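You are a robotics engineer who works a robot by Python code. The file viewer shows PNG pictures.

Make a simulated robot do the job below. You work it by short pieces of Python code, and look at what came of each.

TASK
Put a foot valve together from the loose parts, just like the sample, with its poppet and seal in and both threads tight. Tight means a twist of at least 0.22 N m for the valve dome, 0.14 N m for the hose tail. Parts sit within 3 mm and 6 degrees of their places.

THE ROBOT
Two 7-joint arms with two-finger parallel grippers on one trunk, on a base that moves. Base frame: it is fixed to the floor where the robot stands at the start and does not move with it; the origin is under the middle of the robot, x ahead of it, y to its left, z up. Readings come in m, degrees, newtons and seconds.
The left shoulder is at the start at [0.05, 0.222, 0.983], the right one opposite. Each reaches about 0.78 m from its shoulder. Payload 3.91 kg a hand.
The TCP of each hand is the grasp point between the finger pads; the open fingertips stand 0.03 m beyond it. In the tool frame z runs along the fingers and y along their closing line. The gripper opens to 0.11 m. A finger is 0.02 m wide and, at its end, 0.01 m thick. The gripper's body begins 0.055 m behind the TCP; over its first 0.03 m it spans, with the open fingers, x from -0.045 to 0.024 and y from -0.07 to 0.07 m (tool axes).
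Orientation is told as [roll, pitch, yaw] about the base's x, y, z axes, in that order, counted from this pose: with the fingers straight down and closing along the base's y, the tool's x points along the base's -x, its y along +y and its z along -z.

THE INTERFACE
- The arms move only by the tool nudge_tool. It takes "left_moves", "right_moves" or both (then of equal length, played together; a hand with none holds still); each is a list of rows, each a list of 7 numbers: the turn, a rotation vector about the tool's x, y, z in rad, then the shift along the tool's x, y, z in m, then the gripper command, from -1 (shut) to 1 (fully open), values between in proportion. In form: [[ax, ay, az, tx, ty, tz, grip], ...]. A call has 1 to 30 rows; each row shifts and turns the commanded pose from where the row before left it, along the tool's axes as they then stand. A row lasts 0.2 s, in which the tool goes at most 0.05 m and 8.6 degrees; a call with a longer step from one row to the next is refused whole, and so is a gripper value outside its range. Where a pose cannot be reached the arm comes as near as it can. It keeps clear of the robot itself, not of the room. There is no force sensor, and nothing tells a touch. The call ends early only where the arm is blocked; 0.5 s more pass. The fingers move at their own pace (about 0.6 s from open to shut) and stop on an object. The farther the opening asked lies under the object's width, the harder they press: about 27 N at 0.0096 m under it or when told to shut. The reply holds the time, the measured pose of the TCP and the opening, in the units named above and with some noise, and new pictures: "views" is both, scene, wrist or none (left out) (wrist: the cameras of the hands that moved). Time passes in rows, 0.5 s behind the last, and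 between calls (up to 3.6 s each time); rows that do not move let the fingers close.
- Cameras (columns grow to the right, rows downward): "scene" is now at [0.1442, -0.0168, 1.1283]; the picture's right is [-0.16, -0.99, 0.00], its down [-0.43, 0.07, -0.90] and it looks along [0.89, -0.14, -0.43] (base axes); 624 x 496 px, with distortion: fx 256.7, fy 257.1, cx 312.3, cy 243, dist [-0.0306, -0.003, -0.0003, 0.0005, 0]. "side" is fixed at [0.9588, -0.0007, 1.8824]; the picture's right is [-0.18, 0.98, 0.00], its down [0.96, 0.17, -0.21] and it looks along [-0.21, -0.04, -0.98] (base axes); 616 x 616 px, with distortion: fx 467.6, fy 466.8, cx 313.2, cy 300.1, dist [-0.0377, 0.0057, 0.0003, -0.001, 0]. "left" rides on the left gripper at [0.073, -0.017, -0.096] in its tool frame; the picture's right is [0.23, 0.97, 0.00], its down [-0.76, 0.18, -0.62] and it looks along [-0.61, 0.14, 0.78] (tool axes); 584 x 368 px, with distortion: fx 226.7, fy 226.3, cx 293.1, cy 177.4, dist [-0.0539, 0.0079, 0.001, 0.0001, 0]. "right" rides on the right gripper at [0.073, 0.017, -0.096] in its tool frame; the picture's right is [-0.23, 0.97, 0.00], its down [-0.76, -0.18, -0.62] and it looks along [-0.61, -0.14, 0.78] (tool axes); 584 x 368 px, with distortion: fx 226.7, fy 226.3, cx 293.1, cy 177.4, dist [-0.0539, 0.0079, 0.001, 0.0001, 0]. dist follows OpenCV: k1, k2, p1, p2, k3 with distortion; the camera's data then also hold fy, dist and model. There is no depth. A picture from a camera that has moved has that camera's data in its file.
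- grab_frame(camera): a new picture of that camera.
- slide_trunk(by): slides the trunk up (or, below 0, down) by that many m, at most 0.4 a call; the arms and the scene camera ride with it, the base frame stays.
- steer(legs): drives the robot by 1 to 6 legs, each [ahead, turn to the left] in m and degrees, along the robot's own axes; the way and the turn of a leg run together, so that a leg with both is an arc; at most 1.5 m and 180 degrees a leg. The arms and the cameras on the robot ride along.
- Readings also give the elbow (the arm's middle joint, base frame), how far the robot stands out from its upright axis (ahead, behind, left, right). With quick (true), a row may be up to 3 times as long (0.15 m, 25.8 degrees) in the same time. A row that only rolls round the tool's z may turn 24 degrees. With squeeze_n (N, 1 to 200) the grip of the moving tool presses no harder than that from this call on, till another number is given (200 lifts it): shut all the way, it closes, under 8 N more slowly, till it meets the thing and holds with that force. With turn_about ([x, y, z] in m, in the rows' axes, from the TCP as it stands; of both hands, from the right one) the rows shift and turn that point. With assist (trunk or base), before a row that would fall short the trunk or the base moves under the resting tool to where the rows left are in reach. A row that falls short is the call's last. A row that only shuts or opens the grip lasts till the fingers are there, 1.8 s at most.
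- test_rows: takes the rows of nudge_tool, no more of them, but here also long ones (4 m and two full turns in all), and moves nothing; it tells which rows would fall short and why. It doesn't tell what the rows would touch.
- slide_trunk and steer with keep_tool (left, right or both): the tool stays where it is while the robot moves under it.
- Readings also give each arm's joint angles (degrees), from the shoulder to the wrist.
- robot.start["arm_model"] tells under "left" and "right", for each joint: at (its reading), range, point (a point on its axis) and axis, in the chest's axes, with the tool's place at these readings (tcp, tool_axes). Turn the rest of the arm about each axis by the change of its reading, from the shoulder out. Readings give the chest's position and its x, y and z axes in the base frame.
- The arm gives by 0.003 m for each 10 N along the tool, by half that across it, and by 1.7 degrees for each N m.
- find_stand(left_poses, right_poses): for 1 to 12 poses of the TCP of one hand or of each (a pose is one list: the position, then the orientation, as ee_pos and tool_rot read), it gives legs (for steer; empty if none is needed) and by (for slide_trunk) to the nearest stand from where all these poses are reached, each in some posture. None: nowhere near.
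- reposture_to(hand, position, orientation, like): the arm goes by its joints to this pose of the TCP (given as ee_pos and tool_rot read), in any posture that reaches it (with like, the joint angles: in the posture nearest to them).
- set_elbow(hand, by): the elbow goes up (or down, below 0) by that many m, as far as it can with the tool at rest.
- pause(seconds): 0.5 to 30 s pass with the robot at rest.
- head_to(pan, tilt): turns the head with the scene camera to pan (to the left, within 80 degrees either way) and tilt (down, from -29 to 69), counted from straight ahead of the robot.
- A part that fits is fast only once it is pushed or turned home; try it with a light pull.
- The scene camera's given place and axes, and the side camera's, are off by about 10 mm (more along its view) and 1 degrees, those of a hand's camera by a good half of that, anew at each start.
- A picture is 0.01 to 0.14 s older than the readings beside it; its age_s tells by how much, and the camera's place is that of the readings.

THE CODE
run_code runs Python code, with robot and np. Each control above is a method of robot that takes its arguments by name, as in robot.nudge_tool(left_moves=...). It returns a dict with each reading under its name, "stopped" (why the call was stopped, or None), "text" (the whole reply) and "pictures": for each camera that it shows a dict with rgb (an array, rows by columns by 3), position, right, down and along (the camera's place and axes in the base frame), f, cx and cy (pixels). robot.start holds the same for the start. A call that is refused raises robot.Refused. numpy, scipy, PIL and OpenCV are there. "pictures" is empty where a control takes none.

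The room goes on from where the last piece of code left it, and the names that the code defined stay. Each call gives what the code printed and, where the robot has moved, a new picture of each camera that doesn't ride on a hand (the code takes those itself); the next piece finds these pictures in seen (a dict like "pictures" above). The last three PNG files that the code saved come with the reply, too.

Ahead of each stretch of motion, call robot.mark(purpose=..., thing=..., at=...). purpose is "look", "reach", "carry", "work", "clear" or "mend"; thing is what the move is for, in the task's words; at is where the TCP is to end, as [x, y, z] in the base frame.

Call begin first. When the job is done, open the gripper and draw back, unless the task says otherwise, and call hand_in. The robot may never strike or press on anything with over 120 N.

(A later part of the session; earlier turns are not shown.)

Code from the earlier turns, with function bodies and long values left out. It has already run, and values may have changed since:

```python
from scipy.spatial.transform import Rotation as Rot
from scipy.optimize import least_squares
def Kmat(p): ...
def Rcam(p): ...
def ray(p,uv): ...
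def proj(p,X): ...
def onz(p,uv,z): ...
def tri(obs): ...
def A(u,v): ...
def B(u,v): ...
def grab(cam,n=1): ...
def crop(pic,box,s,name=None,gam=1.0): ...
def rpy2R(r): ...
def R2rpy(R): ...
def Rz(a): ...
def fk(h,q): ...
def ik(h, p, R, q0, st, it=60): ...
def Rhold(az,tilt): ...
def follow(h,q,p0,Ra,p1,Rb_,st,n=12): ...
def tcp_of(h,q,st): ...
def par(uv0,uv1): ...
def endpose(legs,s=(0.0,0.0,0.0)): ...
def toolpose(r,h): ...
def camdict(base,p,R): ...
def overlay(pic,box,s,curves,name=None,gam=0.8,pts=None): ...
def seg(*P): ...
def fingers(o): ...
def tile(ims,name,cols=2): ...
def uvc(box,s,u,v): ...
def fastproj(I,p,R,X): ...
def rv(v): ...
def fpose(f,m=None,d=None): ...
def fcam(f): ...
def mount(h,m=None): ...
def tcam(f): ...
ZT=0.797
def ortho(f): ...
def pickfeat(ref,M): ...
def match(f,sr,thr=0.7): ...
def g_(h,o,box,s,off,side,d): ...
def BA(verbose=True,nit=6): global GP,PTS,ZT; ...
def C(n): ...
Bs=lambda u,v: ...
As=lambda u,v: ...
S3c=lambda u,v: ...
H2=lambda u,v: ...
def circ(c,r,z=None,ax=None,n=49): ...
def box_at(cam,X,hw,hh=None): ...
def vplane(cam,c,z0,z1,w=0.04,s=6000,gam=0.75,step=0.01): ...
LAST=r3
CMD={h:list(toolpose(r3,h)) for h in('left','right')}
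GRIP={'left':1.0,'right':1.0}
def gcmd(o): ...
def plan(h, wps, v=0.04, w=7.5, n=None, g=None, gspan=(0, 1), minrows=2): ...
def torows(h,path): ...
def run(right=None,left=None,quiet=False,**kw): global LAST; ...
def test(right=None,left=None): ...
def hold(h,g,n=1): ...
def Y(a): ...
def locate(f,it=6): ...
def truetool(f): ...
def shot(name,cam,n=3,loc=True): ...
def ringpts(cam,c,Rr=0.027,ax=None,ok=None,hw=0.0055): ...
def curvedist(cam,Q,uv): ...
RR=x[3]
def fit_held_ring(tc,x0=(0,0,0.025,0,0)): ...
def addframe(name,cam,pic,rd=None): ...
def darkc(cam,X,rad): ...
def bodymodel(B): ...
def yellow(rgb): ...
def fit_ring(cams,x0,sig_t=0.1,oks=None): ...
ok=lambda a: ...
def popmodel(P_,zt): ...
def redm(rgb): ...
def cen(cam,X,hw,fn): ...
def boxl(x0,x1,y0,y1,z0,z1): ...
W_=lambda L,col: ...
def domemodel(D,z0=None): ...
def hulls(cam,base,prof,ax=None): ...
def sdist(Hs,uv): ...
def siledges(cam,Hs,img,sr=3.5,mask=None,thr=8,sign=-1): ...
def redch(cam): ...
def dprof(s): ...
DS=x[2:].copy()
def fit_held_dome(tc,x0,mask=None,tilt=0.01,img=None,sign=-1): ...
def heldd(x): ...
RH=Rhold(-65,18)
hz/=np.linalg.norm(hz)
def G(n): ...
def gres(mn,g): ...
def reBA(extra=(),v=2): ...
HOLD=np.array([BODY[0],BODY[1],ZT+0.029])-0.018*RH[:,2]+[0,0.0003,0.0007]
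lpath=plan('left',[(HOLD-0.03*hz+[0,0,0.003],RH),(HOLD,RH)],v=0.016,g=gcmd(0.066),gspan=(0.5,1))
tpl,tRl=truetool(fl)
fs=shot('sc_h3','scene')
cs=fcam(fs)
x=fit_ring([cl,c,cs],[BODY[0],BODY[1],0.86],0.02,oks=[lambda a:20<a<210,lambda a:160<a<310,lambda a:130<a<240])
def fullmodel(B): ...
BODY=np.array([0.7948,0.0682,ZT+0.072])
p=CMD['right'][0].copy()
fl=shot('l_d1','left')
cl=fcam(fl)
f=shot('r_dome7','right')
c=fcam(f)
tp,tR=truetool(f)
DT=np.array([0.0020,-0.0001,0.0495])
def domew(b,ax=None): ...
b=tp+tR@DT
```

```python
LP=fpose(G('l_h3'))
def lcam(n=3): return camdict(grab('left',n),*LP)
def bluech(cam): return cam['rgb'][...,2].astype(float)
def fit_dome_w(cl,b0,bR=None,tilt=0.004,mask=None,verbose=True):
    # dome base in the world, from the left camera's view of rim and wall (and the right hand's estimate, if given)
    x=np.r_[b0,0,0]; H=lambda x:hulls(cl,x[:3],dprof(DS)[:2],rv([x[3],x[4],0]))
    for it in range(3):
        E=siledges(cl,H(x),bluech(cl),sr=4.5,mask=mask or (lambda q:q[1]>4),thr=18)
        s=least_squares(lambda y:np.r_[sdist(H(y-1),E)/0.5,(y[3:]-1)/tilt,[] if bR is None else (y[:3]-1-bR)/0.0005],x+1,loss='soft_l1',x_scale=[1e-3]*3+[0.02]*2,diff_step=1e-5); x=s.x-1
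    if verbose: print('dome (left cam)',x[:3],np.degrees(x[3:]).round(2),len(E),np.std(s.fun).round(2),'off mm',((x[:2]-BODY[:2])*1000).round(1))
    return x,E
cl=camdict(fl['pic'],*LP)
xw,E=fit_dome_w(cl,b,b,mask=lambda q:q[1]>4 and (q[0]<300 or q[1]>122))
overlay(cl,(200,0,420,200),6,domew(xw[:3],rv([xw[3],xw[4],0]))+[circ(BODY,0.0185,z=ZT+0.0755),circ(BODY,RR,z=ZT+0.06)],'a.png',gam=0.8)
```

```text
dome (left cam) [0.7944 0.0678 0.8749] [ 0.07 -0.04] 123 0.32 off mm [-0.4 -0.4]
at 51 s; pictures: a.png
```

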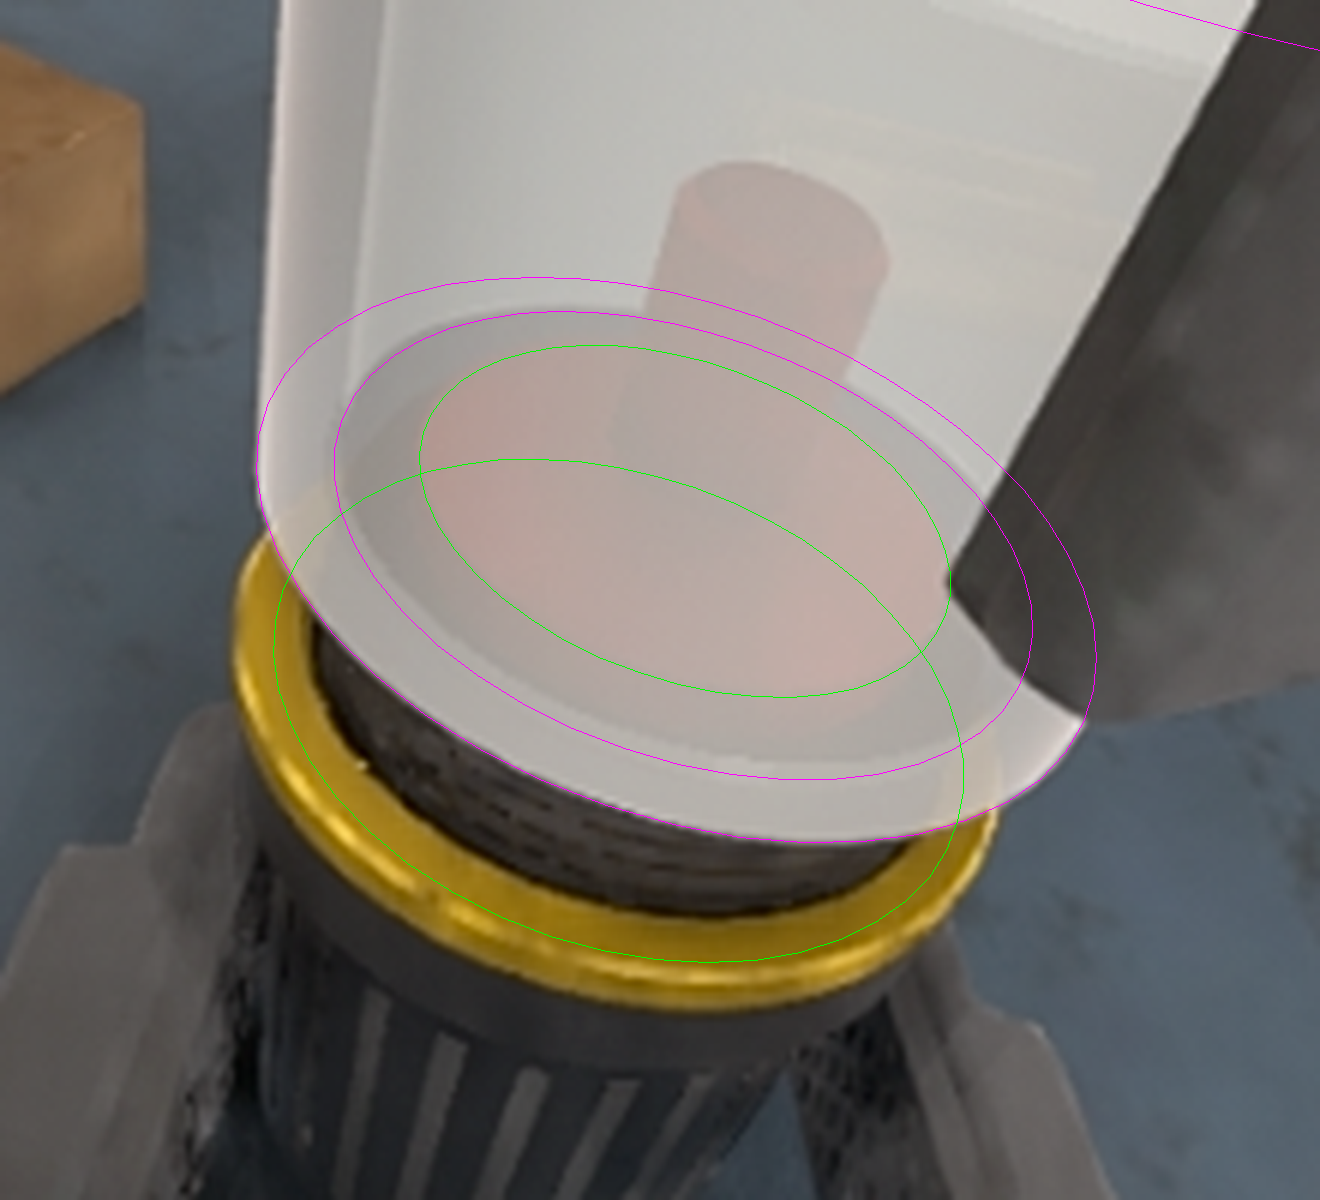

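```python
p=CMD['right'][0]+[0.0004,0.0006,-0.009]
run(right=plan('right',[(p,Y(55))],v=0.003))
def check(name,mask=None,pic=True):
    global f,c,tp,tR,cl,xw,b
    f=shot(name,'right'); c=fcam(f); tp,tR=truetool(f); cl=lcam(); b=tp+tR@DT; print('dome base (right hand)',b)
    xw,E=fit_dome_w(cl,b,b,mask=mask or (lambda q:q[1]>4 and (q[0]<300 or q[1]>128)))
    if pic:
        im=overlay(cl,(200,0,420,200),6,domew(xw[:3],rv([xw[3],xw[4],0]))[:1]+[circ(BODY,0.0185,z=ZT+0.0755),circ(BODY,RR,z=ZT+0.06)],None,gam=0.8); im.save('a.png')
check('r_dome8')
```

```text
right t 52.4 pos [0.7964 0.0699 0.9178] err mm [ 0.1 -1.3  1.3] rot [0.0, 0.2, 54.8] rerr [-0.16  0.12 -0.2 ] open 0.0582 q [94.4, 38.1, -109.6, 102.2, -90.0, 73.1, -162.0] elbow [0.6972, -0.1879, 1.1937] chest z 1.1806
r_dome8 nobs 25 dev mm [ 0.2 -0.4  0.3] [-0.08  0.11 -0.14] rms 0.69 true tool [0.7963 0.0696 0.9176] [ 0.07  0.25 54.73] -cmd [-0.  -1.6  1.1]
dome base (right hand) [0.795  0.0678 0.8681]
dome (left cam) [0.7948 0.0682 0.8683] [0.07 0.08] 123 0.31 off mm [0. 0.]
at 52 s; pictures: scene, side, a.png
```

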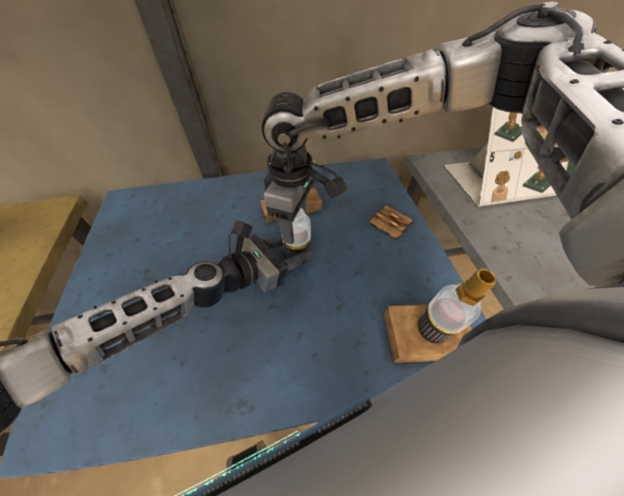

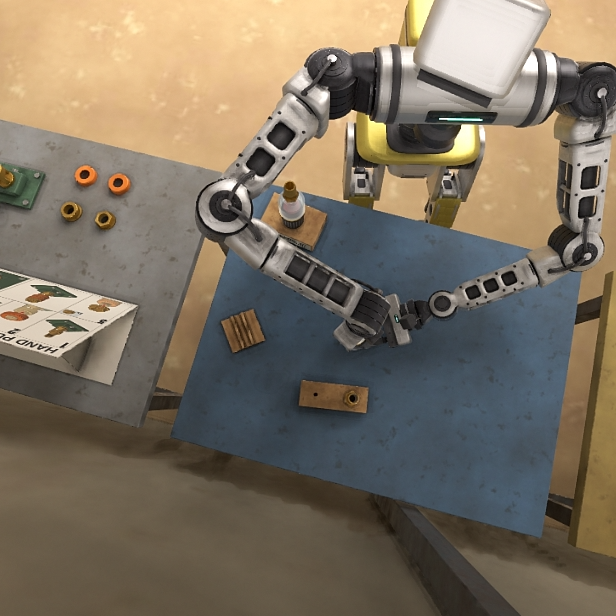

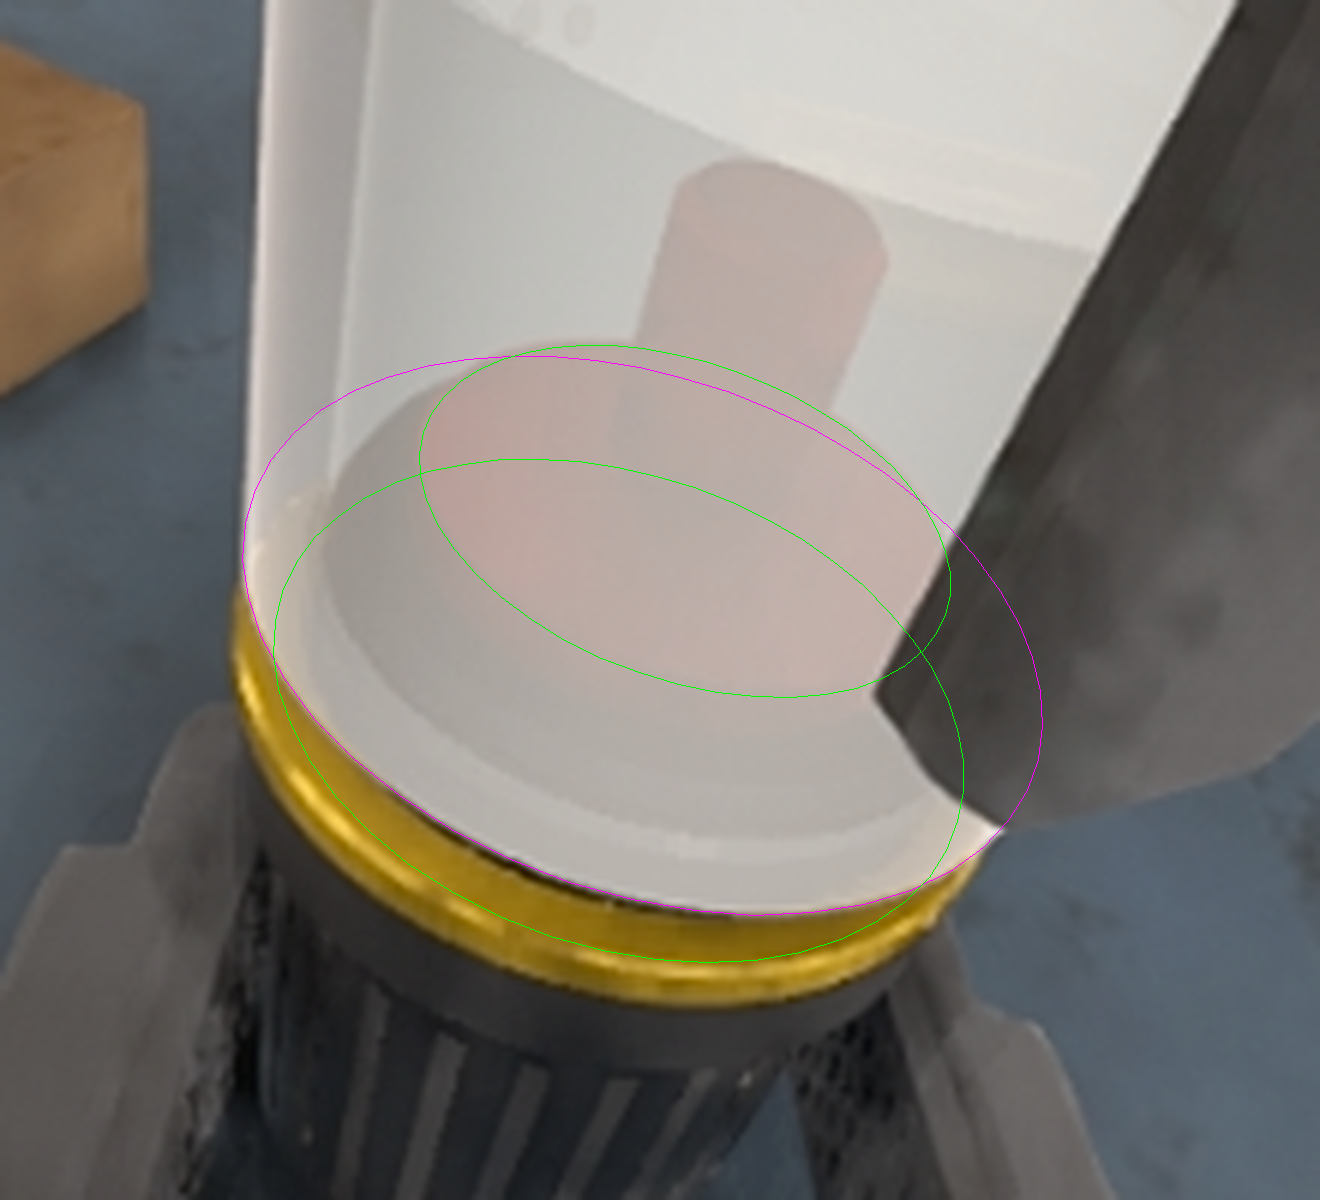

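```python
YAW=55.0
def screw(d,dz,off,step=8.3,g=None,dxy=(0,0)):
    # turn clockwise by d degrees about the vertical through the tool point off, sinking by dz
    p0,R0_=CMD['right']; A_=p0+R0_@np.array([off[0],off[1],0]); n=int(np.ceil(abs(d)/step+0.8))
    sp=np.ones(n); sp[0]=sp[-1]=0.6; s=np.cumsum(sp)/sp.sum(); out=[]
    for a in s:
        R=Rz(-d*a)@R0_; out.append((A_-R@np.array([off[0],off[1],0])+np.array([dxy[0],dxy[1],-dz])*a,R,GRIP['right'] if g is None else g))
    return out
test(right=screw(320,0.004,DT,step=11.5))
robot.mark(purpose="work",thing="valve dome",at=[0.795,0.068,0.912])
run(right=screw(120,0.001,DT)); YAW-=120
check('r_dome9',mask=lambda q:q[1]>4)
```

```text
every row is in reach
right t 55.9 pos [0.7956 0.0654 0.9171] err mm [-0.6 -2.3  1.6] rot [-0.1, 0.1, -64.8] rerr [0.05 0.13 0.2 ] open 0.0582 q [94.7, 38.7, -110.5, 102.6, -90.0, 72.0, -42.7] elbow [0.6948, -0.1889, 1.1959] chest z 1.1823
r_dome9 nobs 19 dev mm [ 0.2 -0.5  0.2] [-0.06 -0.01  0.09] rms 0.41 true tool [0.7959 0.0661 0.9169] [ -0.12  -0.03 -64.79] -cmd [-0.3 -1.6  1.4]
dome base (right hand) [0.7948 0.0678 0.8674]
dome (left cam) [0.7948 0.0682 0.8676] [0.11 0.06] 198 1.01 off mm [0. 0.]
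at 56 s; pictures: scene, side, a.png
```

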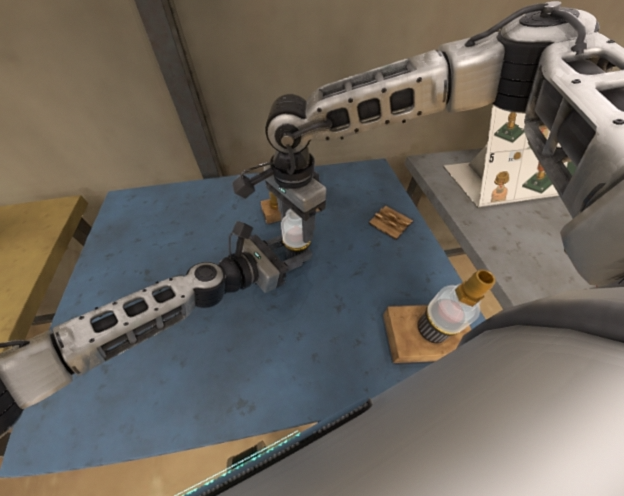

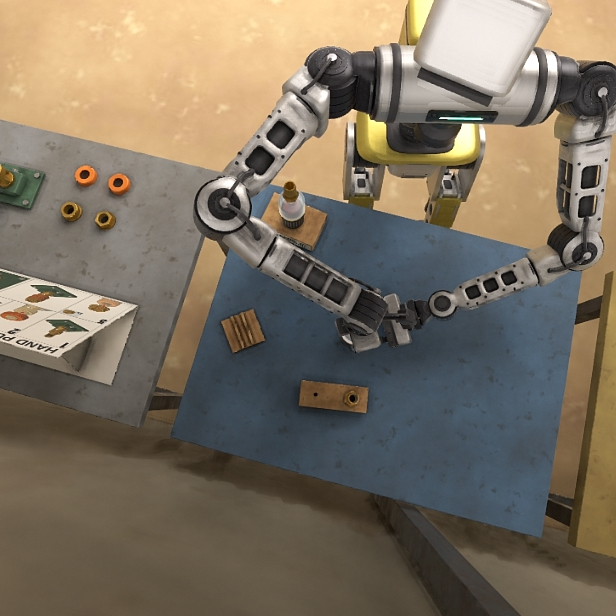

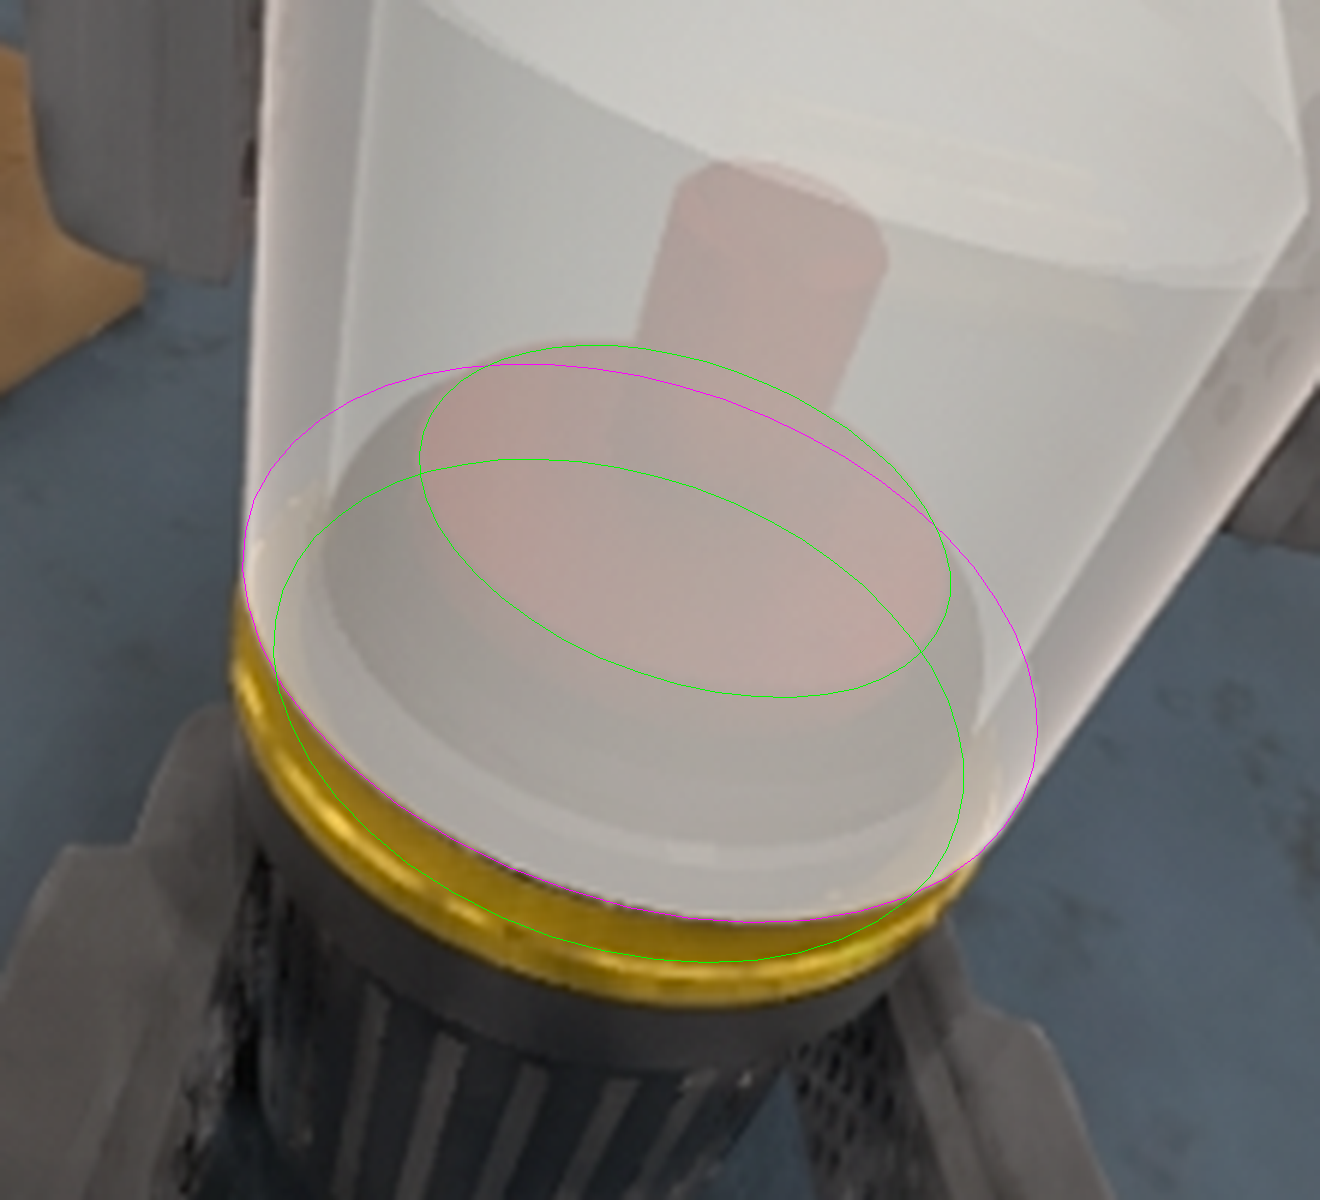

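```python
run(right=screw(206,0.0012,DT)); YAW-=206
check('r_dome10',mask=lambda q:q[1]>4 and (q[0]<290 or q[1]>138))
```

```text
right t 61.6 pos [0.7955 0.0691 0.9159] err mm [ 0.3 -2.4  1.6] rot [0.0, 0.1, 89.1] rerr [-0.1  0.   0.1] open 0.0582 q [96.0, 38.1, -111.4, 103.0, -89.4, 71.8, 164.2] elbow [0.6969, -0.1845, 1.1978] chest z 1.177
r_dome10 nobs 27 dev mm [-0.6 -0.9  0.4] [ 0.04 -0.03  0.06] rms 0.55 true tool [0.7943 0.0695 0.9158] [-0.07 -0.05 89.13] -cmd [-0.9 -2.   1.5]
dome base (right hand) [0.7944 0.0676 0.8663]
dome (left cam) [0.7948 0.0682 0.8664] [0.07 0.07] 126 0.3 off mm [-0.  0.]
at 62 s; pictures: scene, side, a.png
```

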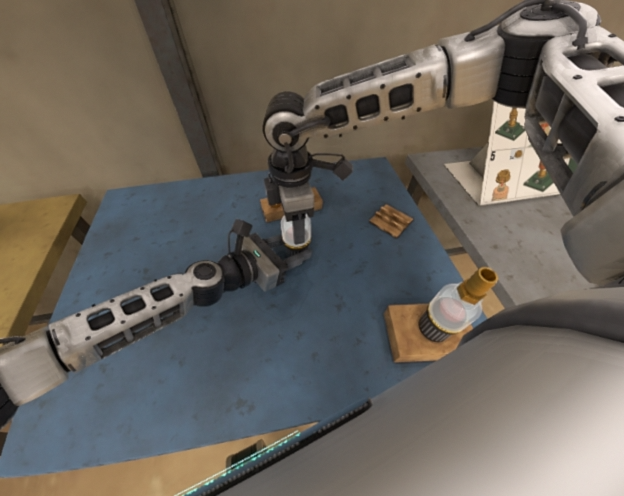

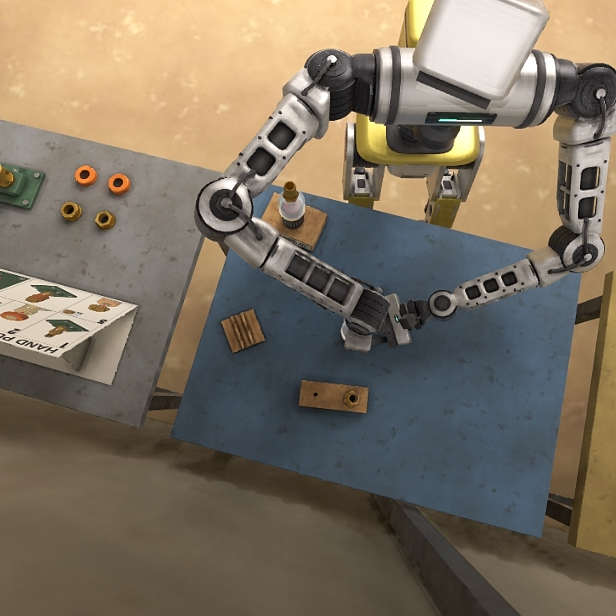

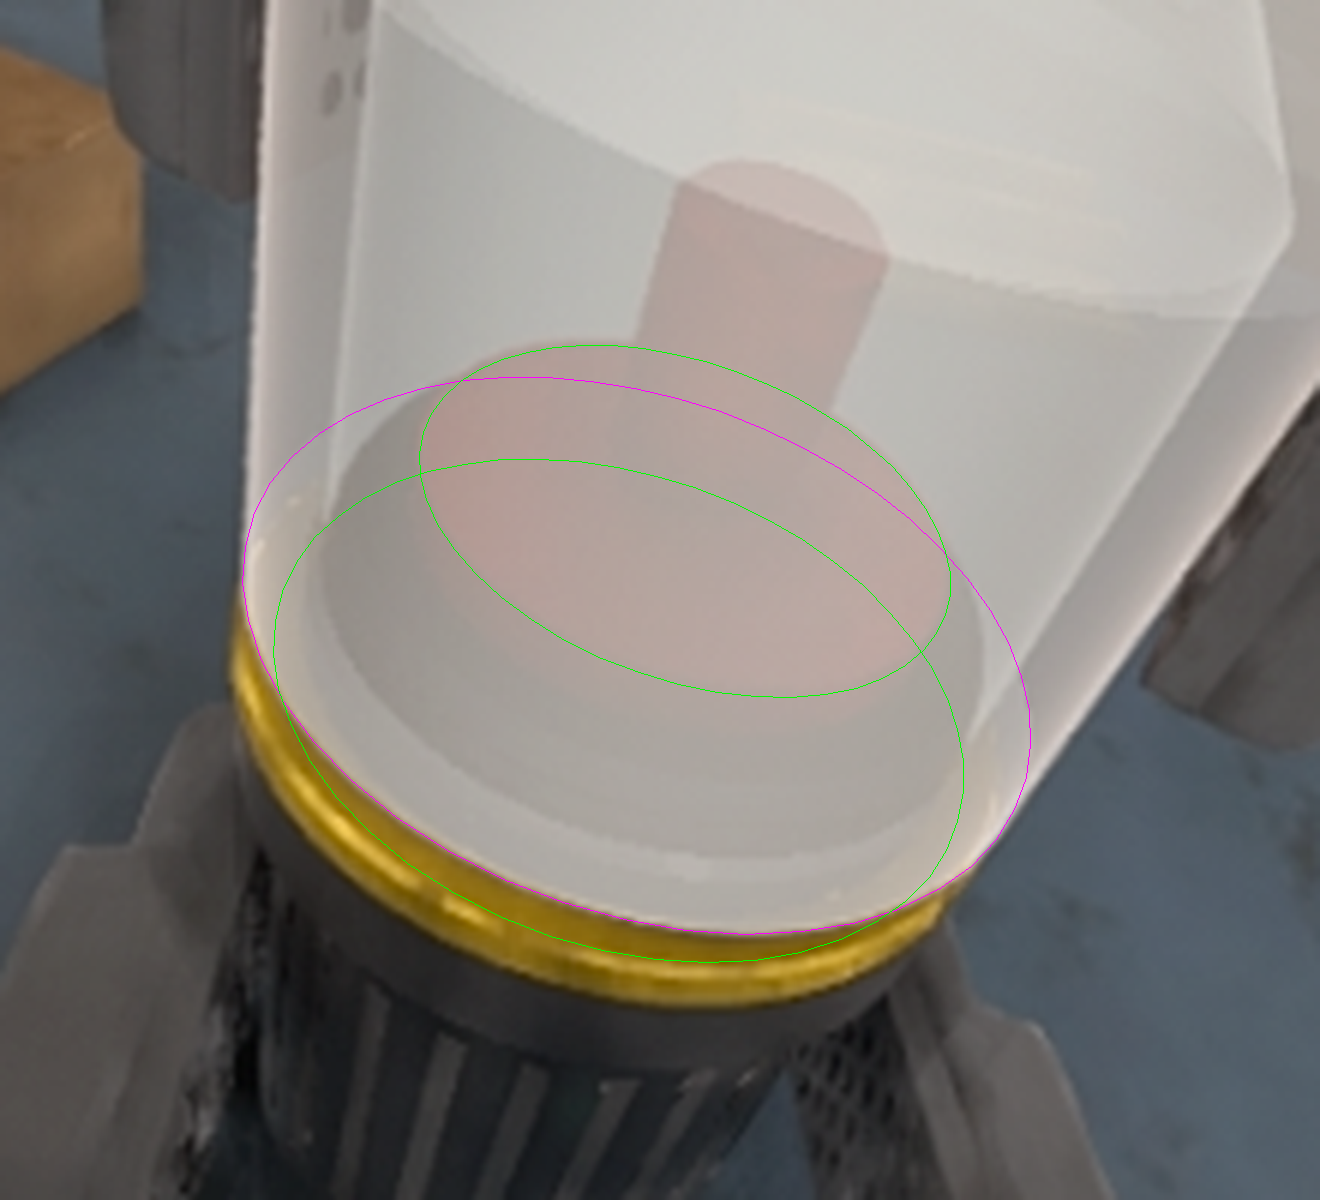

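```python
def torows(h,path):
    p,R=CMD[h]; rows=[]
    for p1,R1,g in path:
        rows.append([round(float(x),7)+0.0 for x in np.r_[Rot.from_matrix(R.T@R1).as_rotvec(),R.T@(p1-p),np.clip(g,-1,1)]]); p,R=p1,R1
    return rows
def roll(p,R,d,g,step=23):
    n=int(np.ceil(abs(d)/step+0.8)); sp=np.ones(n); sp[0]=sp[-1]=0.6; s=np.cumsum(sp)/sp.sum()
    return [(p,Rz(-d*a)@R,g) for a in s]
p0,R_=CMD['right']; AX=p0+R_@np.array([DT[0],DT[1],0]); AX[2]=0.9168; print(AX)
go=gcmd(0.069)
path=[(np.array([p0[0],p0[1],AX[2]]),R_,-1.0),(np.array([p0[0],p0[1],AX[2]]),R_,gcmd(0.064)),(np.array([p0[0],p0[1],AX[2]]),R_,go),(AX,R_,go)]+roll(AX,R_,-326,go)
test(right=path)
run(right=path); YAW+=326
f=shot('r_dome11','right'); tp,tR=truetool(f); xd2=fit_held_dome(tcam(f),[0,0,0.0495,0,0],mask=lambda q:105<q[1]<212,tilt=0.003)
xw,E=fit_dome_w(lcam(),np.array([0.7948,0.0682,0.8664]),np.array([0.7948,0.0682,0.8664]),mask=lambda q:q[1]>4 and (q[0]<290 or q[1]>142))
```

```text
[0.7952 0.0695 0.9168]
every row is in reach
right t 66.0 pos [0.795  0.0667 0.9162] err mm [-0.2 -2.8 -0.6] rot [-0.1, 0.0, 55.5] rerr [-0.06 -0.08  0.5 ] open 0.0693 q [95.5, 38.6, -110.6, 103.1, -89.7, 72.3, -162.3] elbow [0.6925, -0.1895, 1.193] chest z 1.1786
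r_dome11 nobs 24 dev mm [-0.2 -0.4  0.2] [ 0.06  0.02 -0.11] rms 0.61 true tool [0.795 0.068 0.917] [-0.01 -0.12 55.16] -cmd [-0.2 -1.5  0.2]
dome base in tool [0.0007 0.0001 0.0507] [-0.0379 -0.0281] 180 0.36
dome (left cam) [0.7948 0.0683 0.8665] [0.04 0.04] 123 0.27 off mm [-0.   0.1]
at 66 s; pictures: scene, side
```

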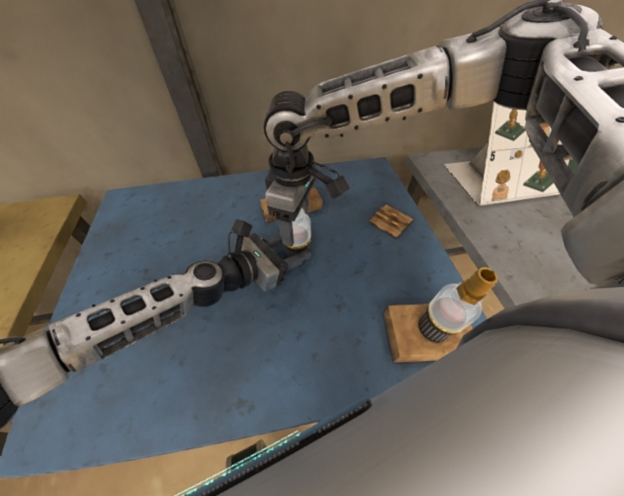

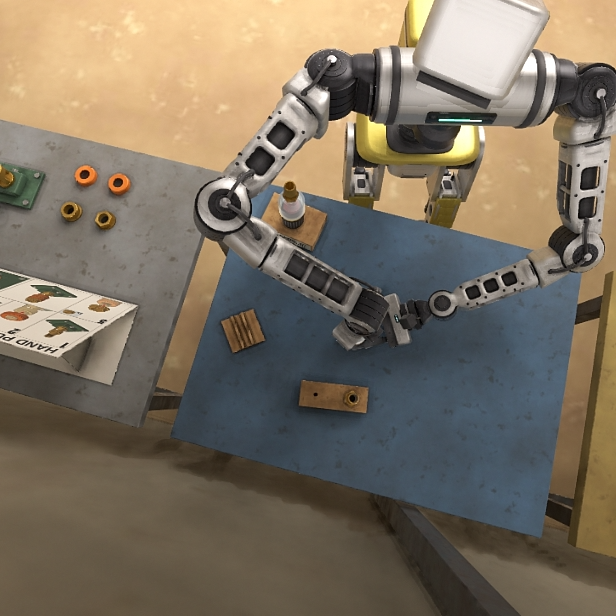

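```python
p,R_=CMD['right']; p2=p-[0,0,0.002]
path=[(p,R_,gcmd(0.062)),(p,R_,-1.0),(p,R_,-1.0),(p2,R_,-1.0)]+roll(p2,R_,326,-1.0,step=16)
run(right=path,squeeze_n=16); YAW-=326
DT=np.array([0.0003,0,0.0505])
check('r_dome12',mask=lambda q:q[1]>4 and (q[0]<290 or q[1]>142))
print(LAST['left_opening'])
```

```text
right t 72.1 pos [0.7947 0.0671 0.9159] err mm [-0.5 -2.4  1.1] rot [-0.1, 0.2, 88.9] rerr [-0.2 -0.1 -0.1] open 0.0583 q [94.8, 38.6, -110.0, 103.1, -90.3, 72.6, 164.3] elbow [0.6936, -0.1916, 1.1913] chest z 1.1787
r_dome12 nobs 27 dev mm [-0.4  0.3 -0.1] [ 0.01  0.01 -0.08] rms 0.53 true tool [0.7944 0.0684 0.9153] [-0.04  0.03 88.85] -cmd [-0.9 -1.1  0.5]
dome base (right hand) [0.7944 0.0681 0.8648]
dome (left cam) [0.7948 0.0683 0.8648] [-0.03  0.02] 126 0.27 off mm [-0.   0.1]
0.0511
at 72 s; pictures: scene, side, a.png
```

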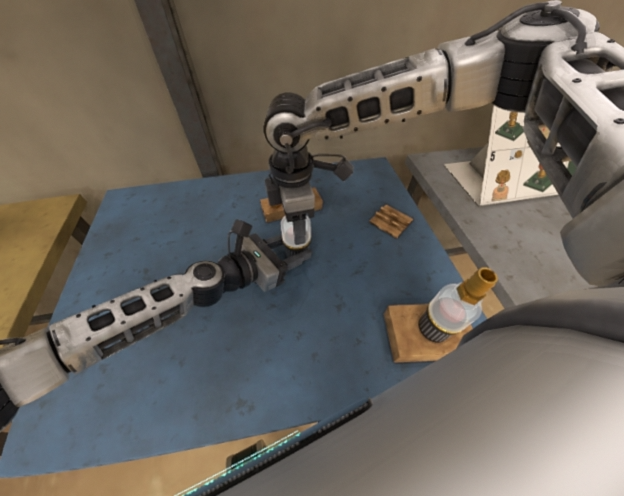

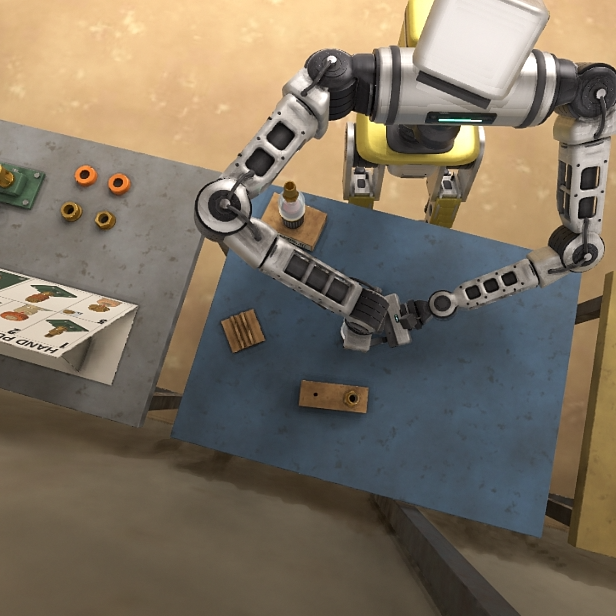

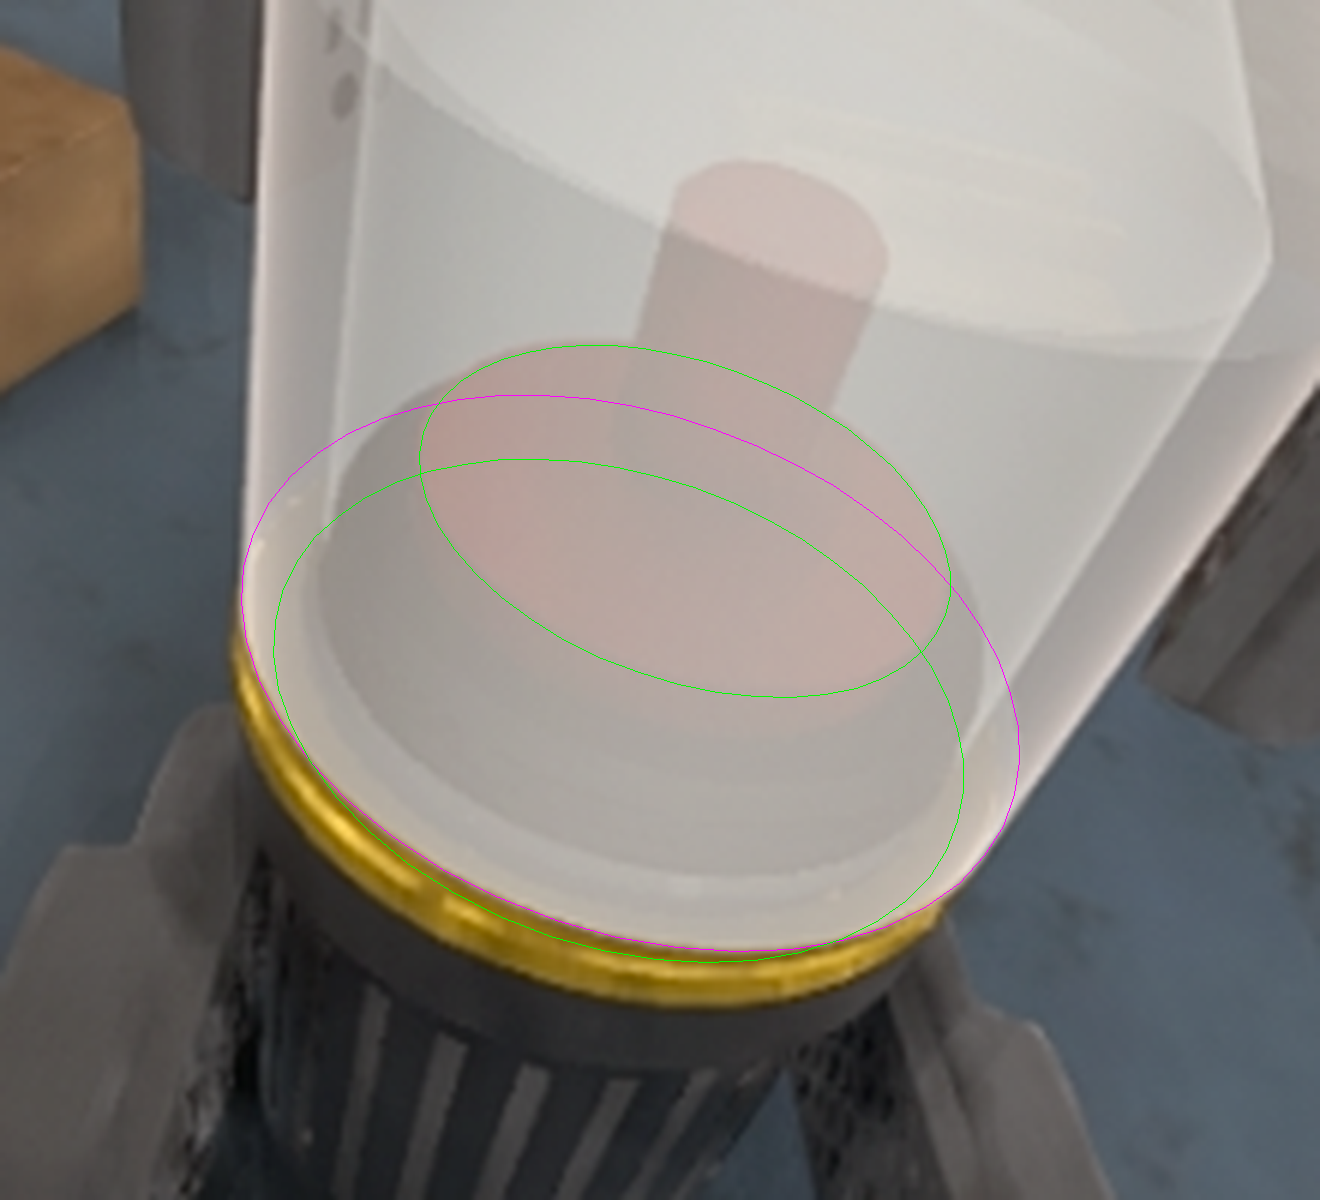

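```python
def regrip(go,back,dz=0.0,gc=None,lift=0.0006):
    p,R_=CMD['right']; p=p+[0,0,lift]; p1=p+[0,0,dz]
    path=[(p,R_,gcmd(go-0.005)),(p1,R_,gcmd(go))]+roll(p1,R_,-back,gcmd(go)); Rn=path[-1][1]
    return path+[(p1,Rn,gcmd(gc)),(p1,Rn,-1.0),(p1,Rn,-1.0)]
run(right=regrip(0.069,326,gc=0.062)); YAW+=326
f=shot('r_dome13','right'); tp0,tR0=truetool(f); DT=np.array([0.0003,0,tp0[2]-0.8648])
p,R_=CMD['right']; p2=p-[0,0,0.002]
run(right=[(p2,R_,-1.0)]+roll(p2,R_,200,-1.0,step=16)); YAW-=200
check('r_dome14',mask=lambda q:q[1]>4 and (q[0]<290 or q[1]>142))
# sample heights
sp=tri([(C('sc0'),uvc((285,185),8,342,82)),(C('left0'),uvc((0,80),7,120,875)),(C('side0'),uvc((262,175),8,222,87))])[0]; print('sample top',sp)
ims=[]
for n,hw in(('left0',60),('sc0',55)):
    cc=C(n); ims.append(overlay(cc,box_at(cc,[sp[0],sp[1],0.905],hw),700/2/hw,[(circ(sp,DS[0],z=0.9025),(255,0,255)),(circ(sp,DS[2],z=0.9025+DS[3]),(255,0,255)),circ(sp,0.025,z=0.8402)],gam=0.7))
tile(ims,'b.png')
```

```text
right t 77.5 pos [0.795  0.067  0.9163] err mm [-0.2 -2.5  0.9] rot [0.0, -0.1, 55.1] rerr [ 0.08 -0.06  0.1 ] open 0.0581 q [94.4, 38.6, -109.9, 102.9, -90.5, 72.5, -162.1] elbow [0.695, -0.1889, 1.1954] chest z 1.1796
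r_dome13 nobs 25 dev mm [-0.3  0.1 -0.4] [0.02 0.05 0.02] rms 0.5 true tool [0.7949 0.0683 0.9156] [ 0.01 -0.13 55.11] -cmd [-0.4 -1.2  0.2]
right t 80.9 pos [0.7949 0.0672 0.914 ] err mm [-0.3 -2.3  0.6] rot [-0.1, 0.0, -145.1] rerr [ 0.08  0.06 -0.1 ] open 0.0581 q [94.2, 38.7, -109.7, 102.8, -90.4, 72.7, 37.9] elbow [0.6969, -0.1878, 1.1899] chest z 1.1792
r_dome14 nobs 19 dev mm [-0.2 -1.   0.5] [0.05 0.05 0.13] rms 0.64 true tool [0.7946 0.0668 0.9147] [  -0.13   -0.11 -144.91] -cmd [-0.7 -2.7  1.3]
dome base (right hand) [0.7947 0.067  0.8639]
dome (left cam) [0.7948 0.0683 0.8637] [0.   0.02] 126 0.42 off mm [-0.   0.1]
sample top [ 0.5497 -0.1162  1.0156]
at 81 s; pictures: scene, side, a.png, b.png
```

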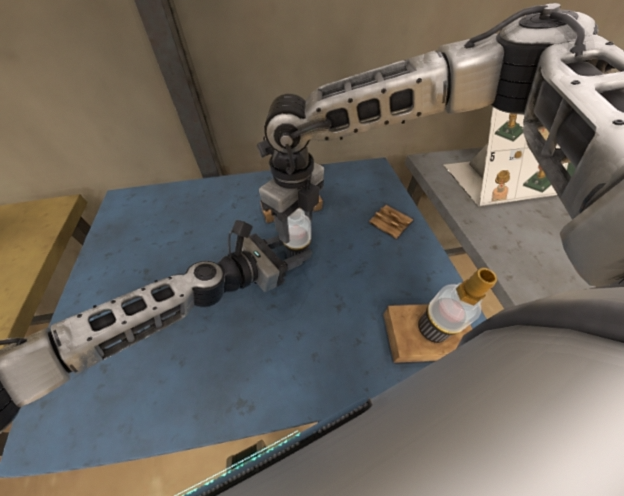

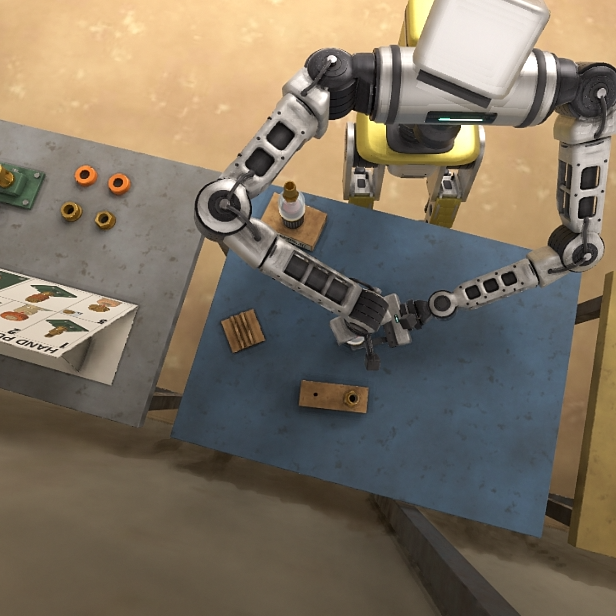

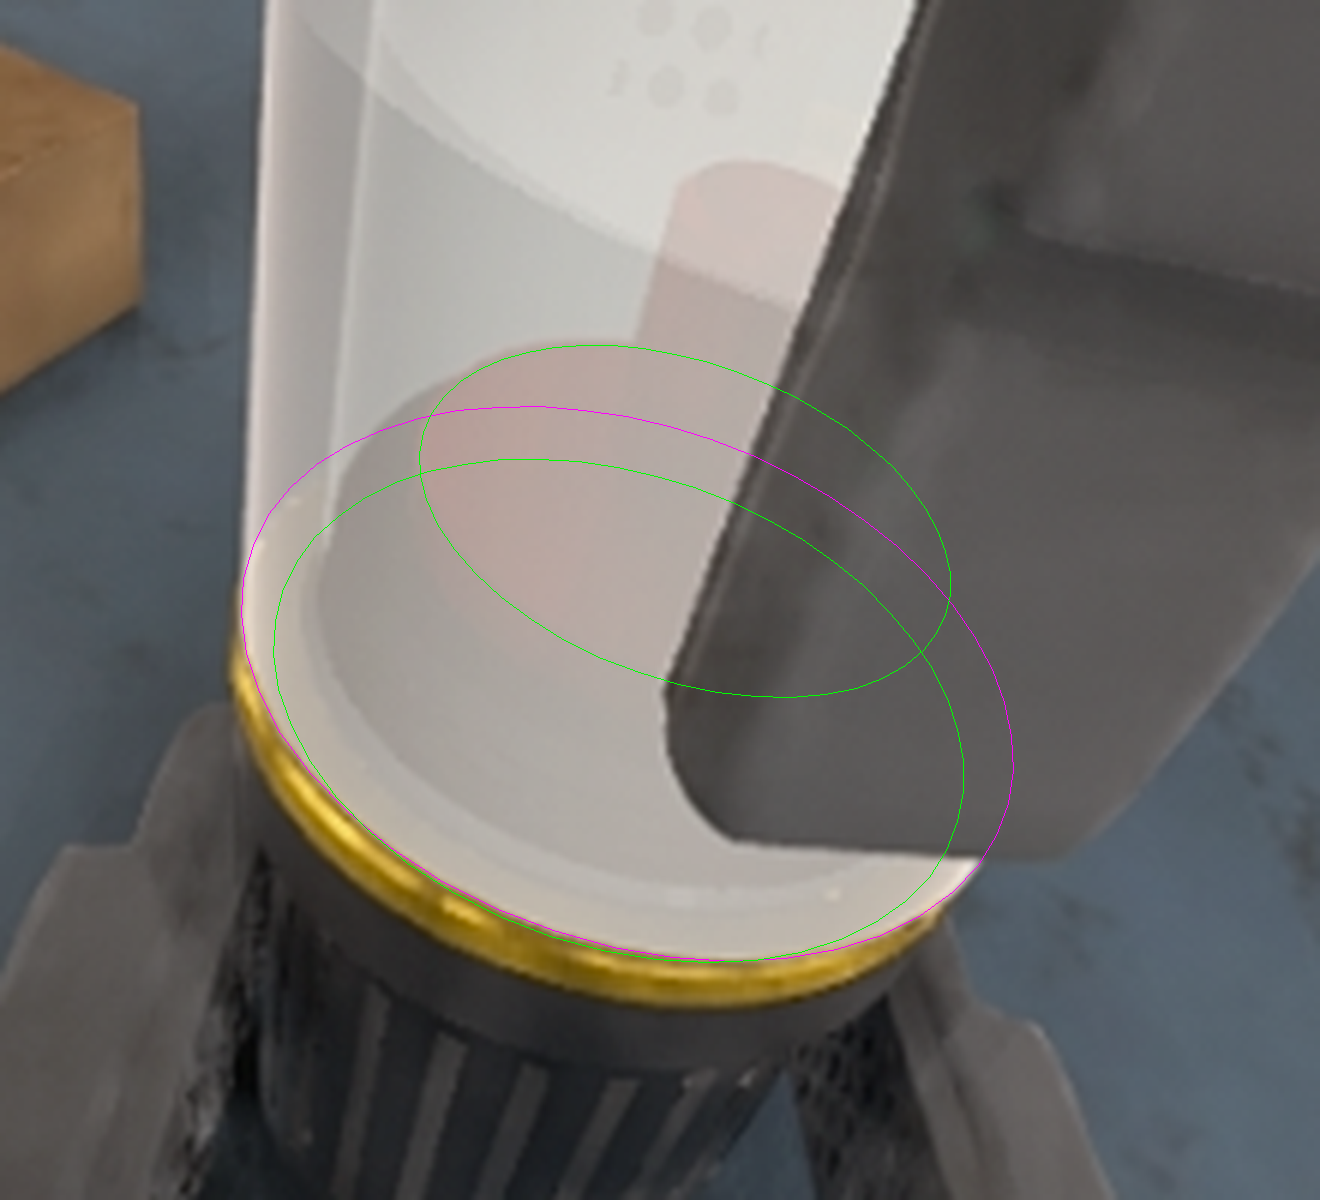

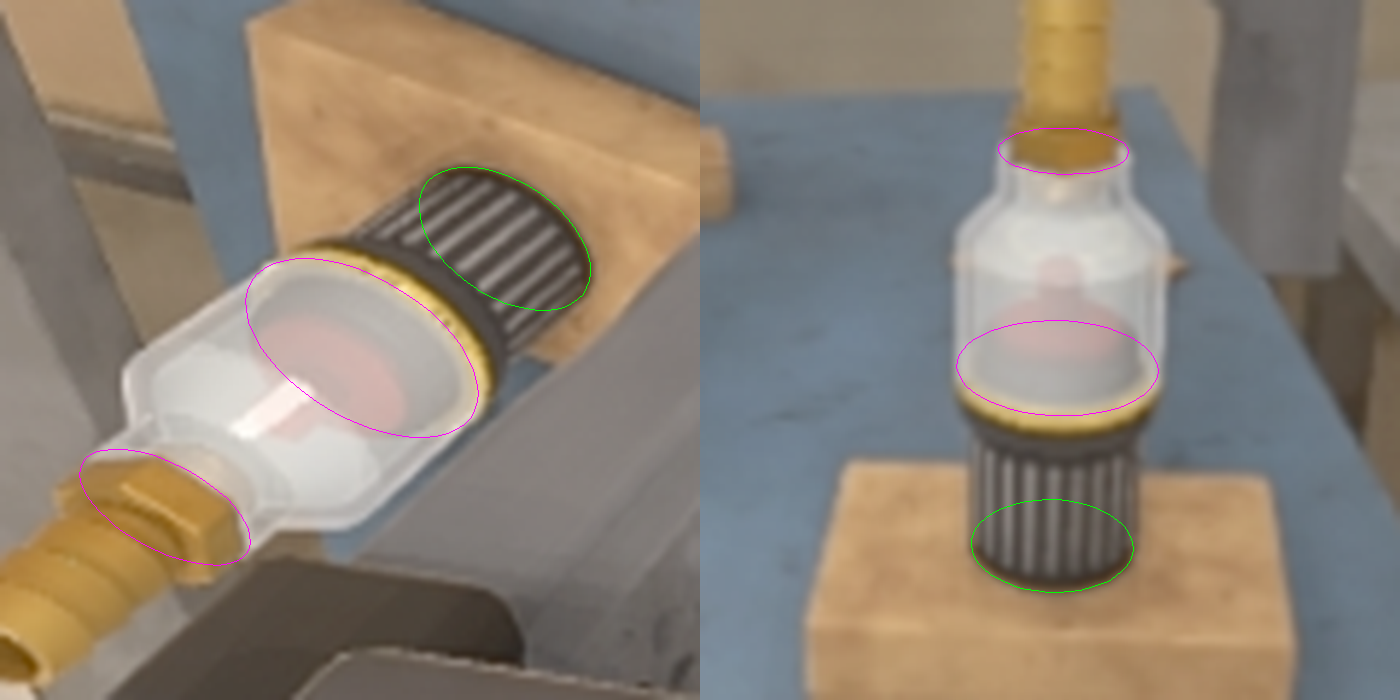

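```python
p,R_=CMD['right']
run(right=roll(p,R_,126,-1.0,step=14)); YAW-=126
check('r_dome15',mask=lambda q:q[1]>4 and (q[0]<290 or q[1]>145))
```

```text
right t 83.3 pos [0.7952 0.0674 0.9149] err mm [-0.  -2.1  1.5] rot [0.0, -0.1, 88.9] rerr [ 0.1 -0.  -0.1] open 0.0581 q [94.6, 38.6, -110.4, 102.8, -90.4, 72.0, 164.0] elbow [0.697, -0.1904, 1.1932] chest z 1.1794
r_dome15 nobs 27 dev mm [-0.3 -0.6 -0.1] [0.   0.02 0.05] rms 0.64 true tool [0.7946 0.0679 0.914 ] [ 0.04 -0.12 89.01] -cmd [-0.6 -1.6  0.6]
dome base (right hand) [0.7946 0.0677 0.8632]
dome (left cam) [0.7946 0.0685 0.8633] [0.08 0.01] 126 1.18 off mm [-0.2  0.3]
at 83 s; pictures: scene, side, a.png
```

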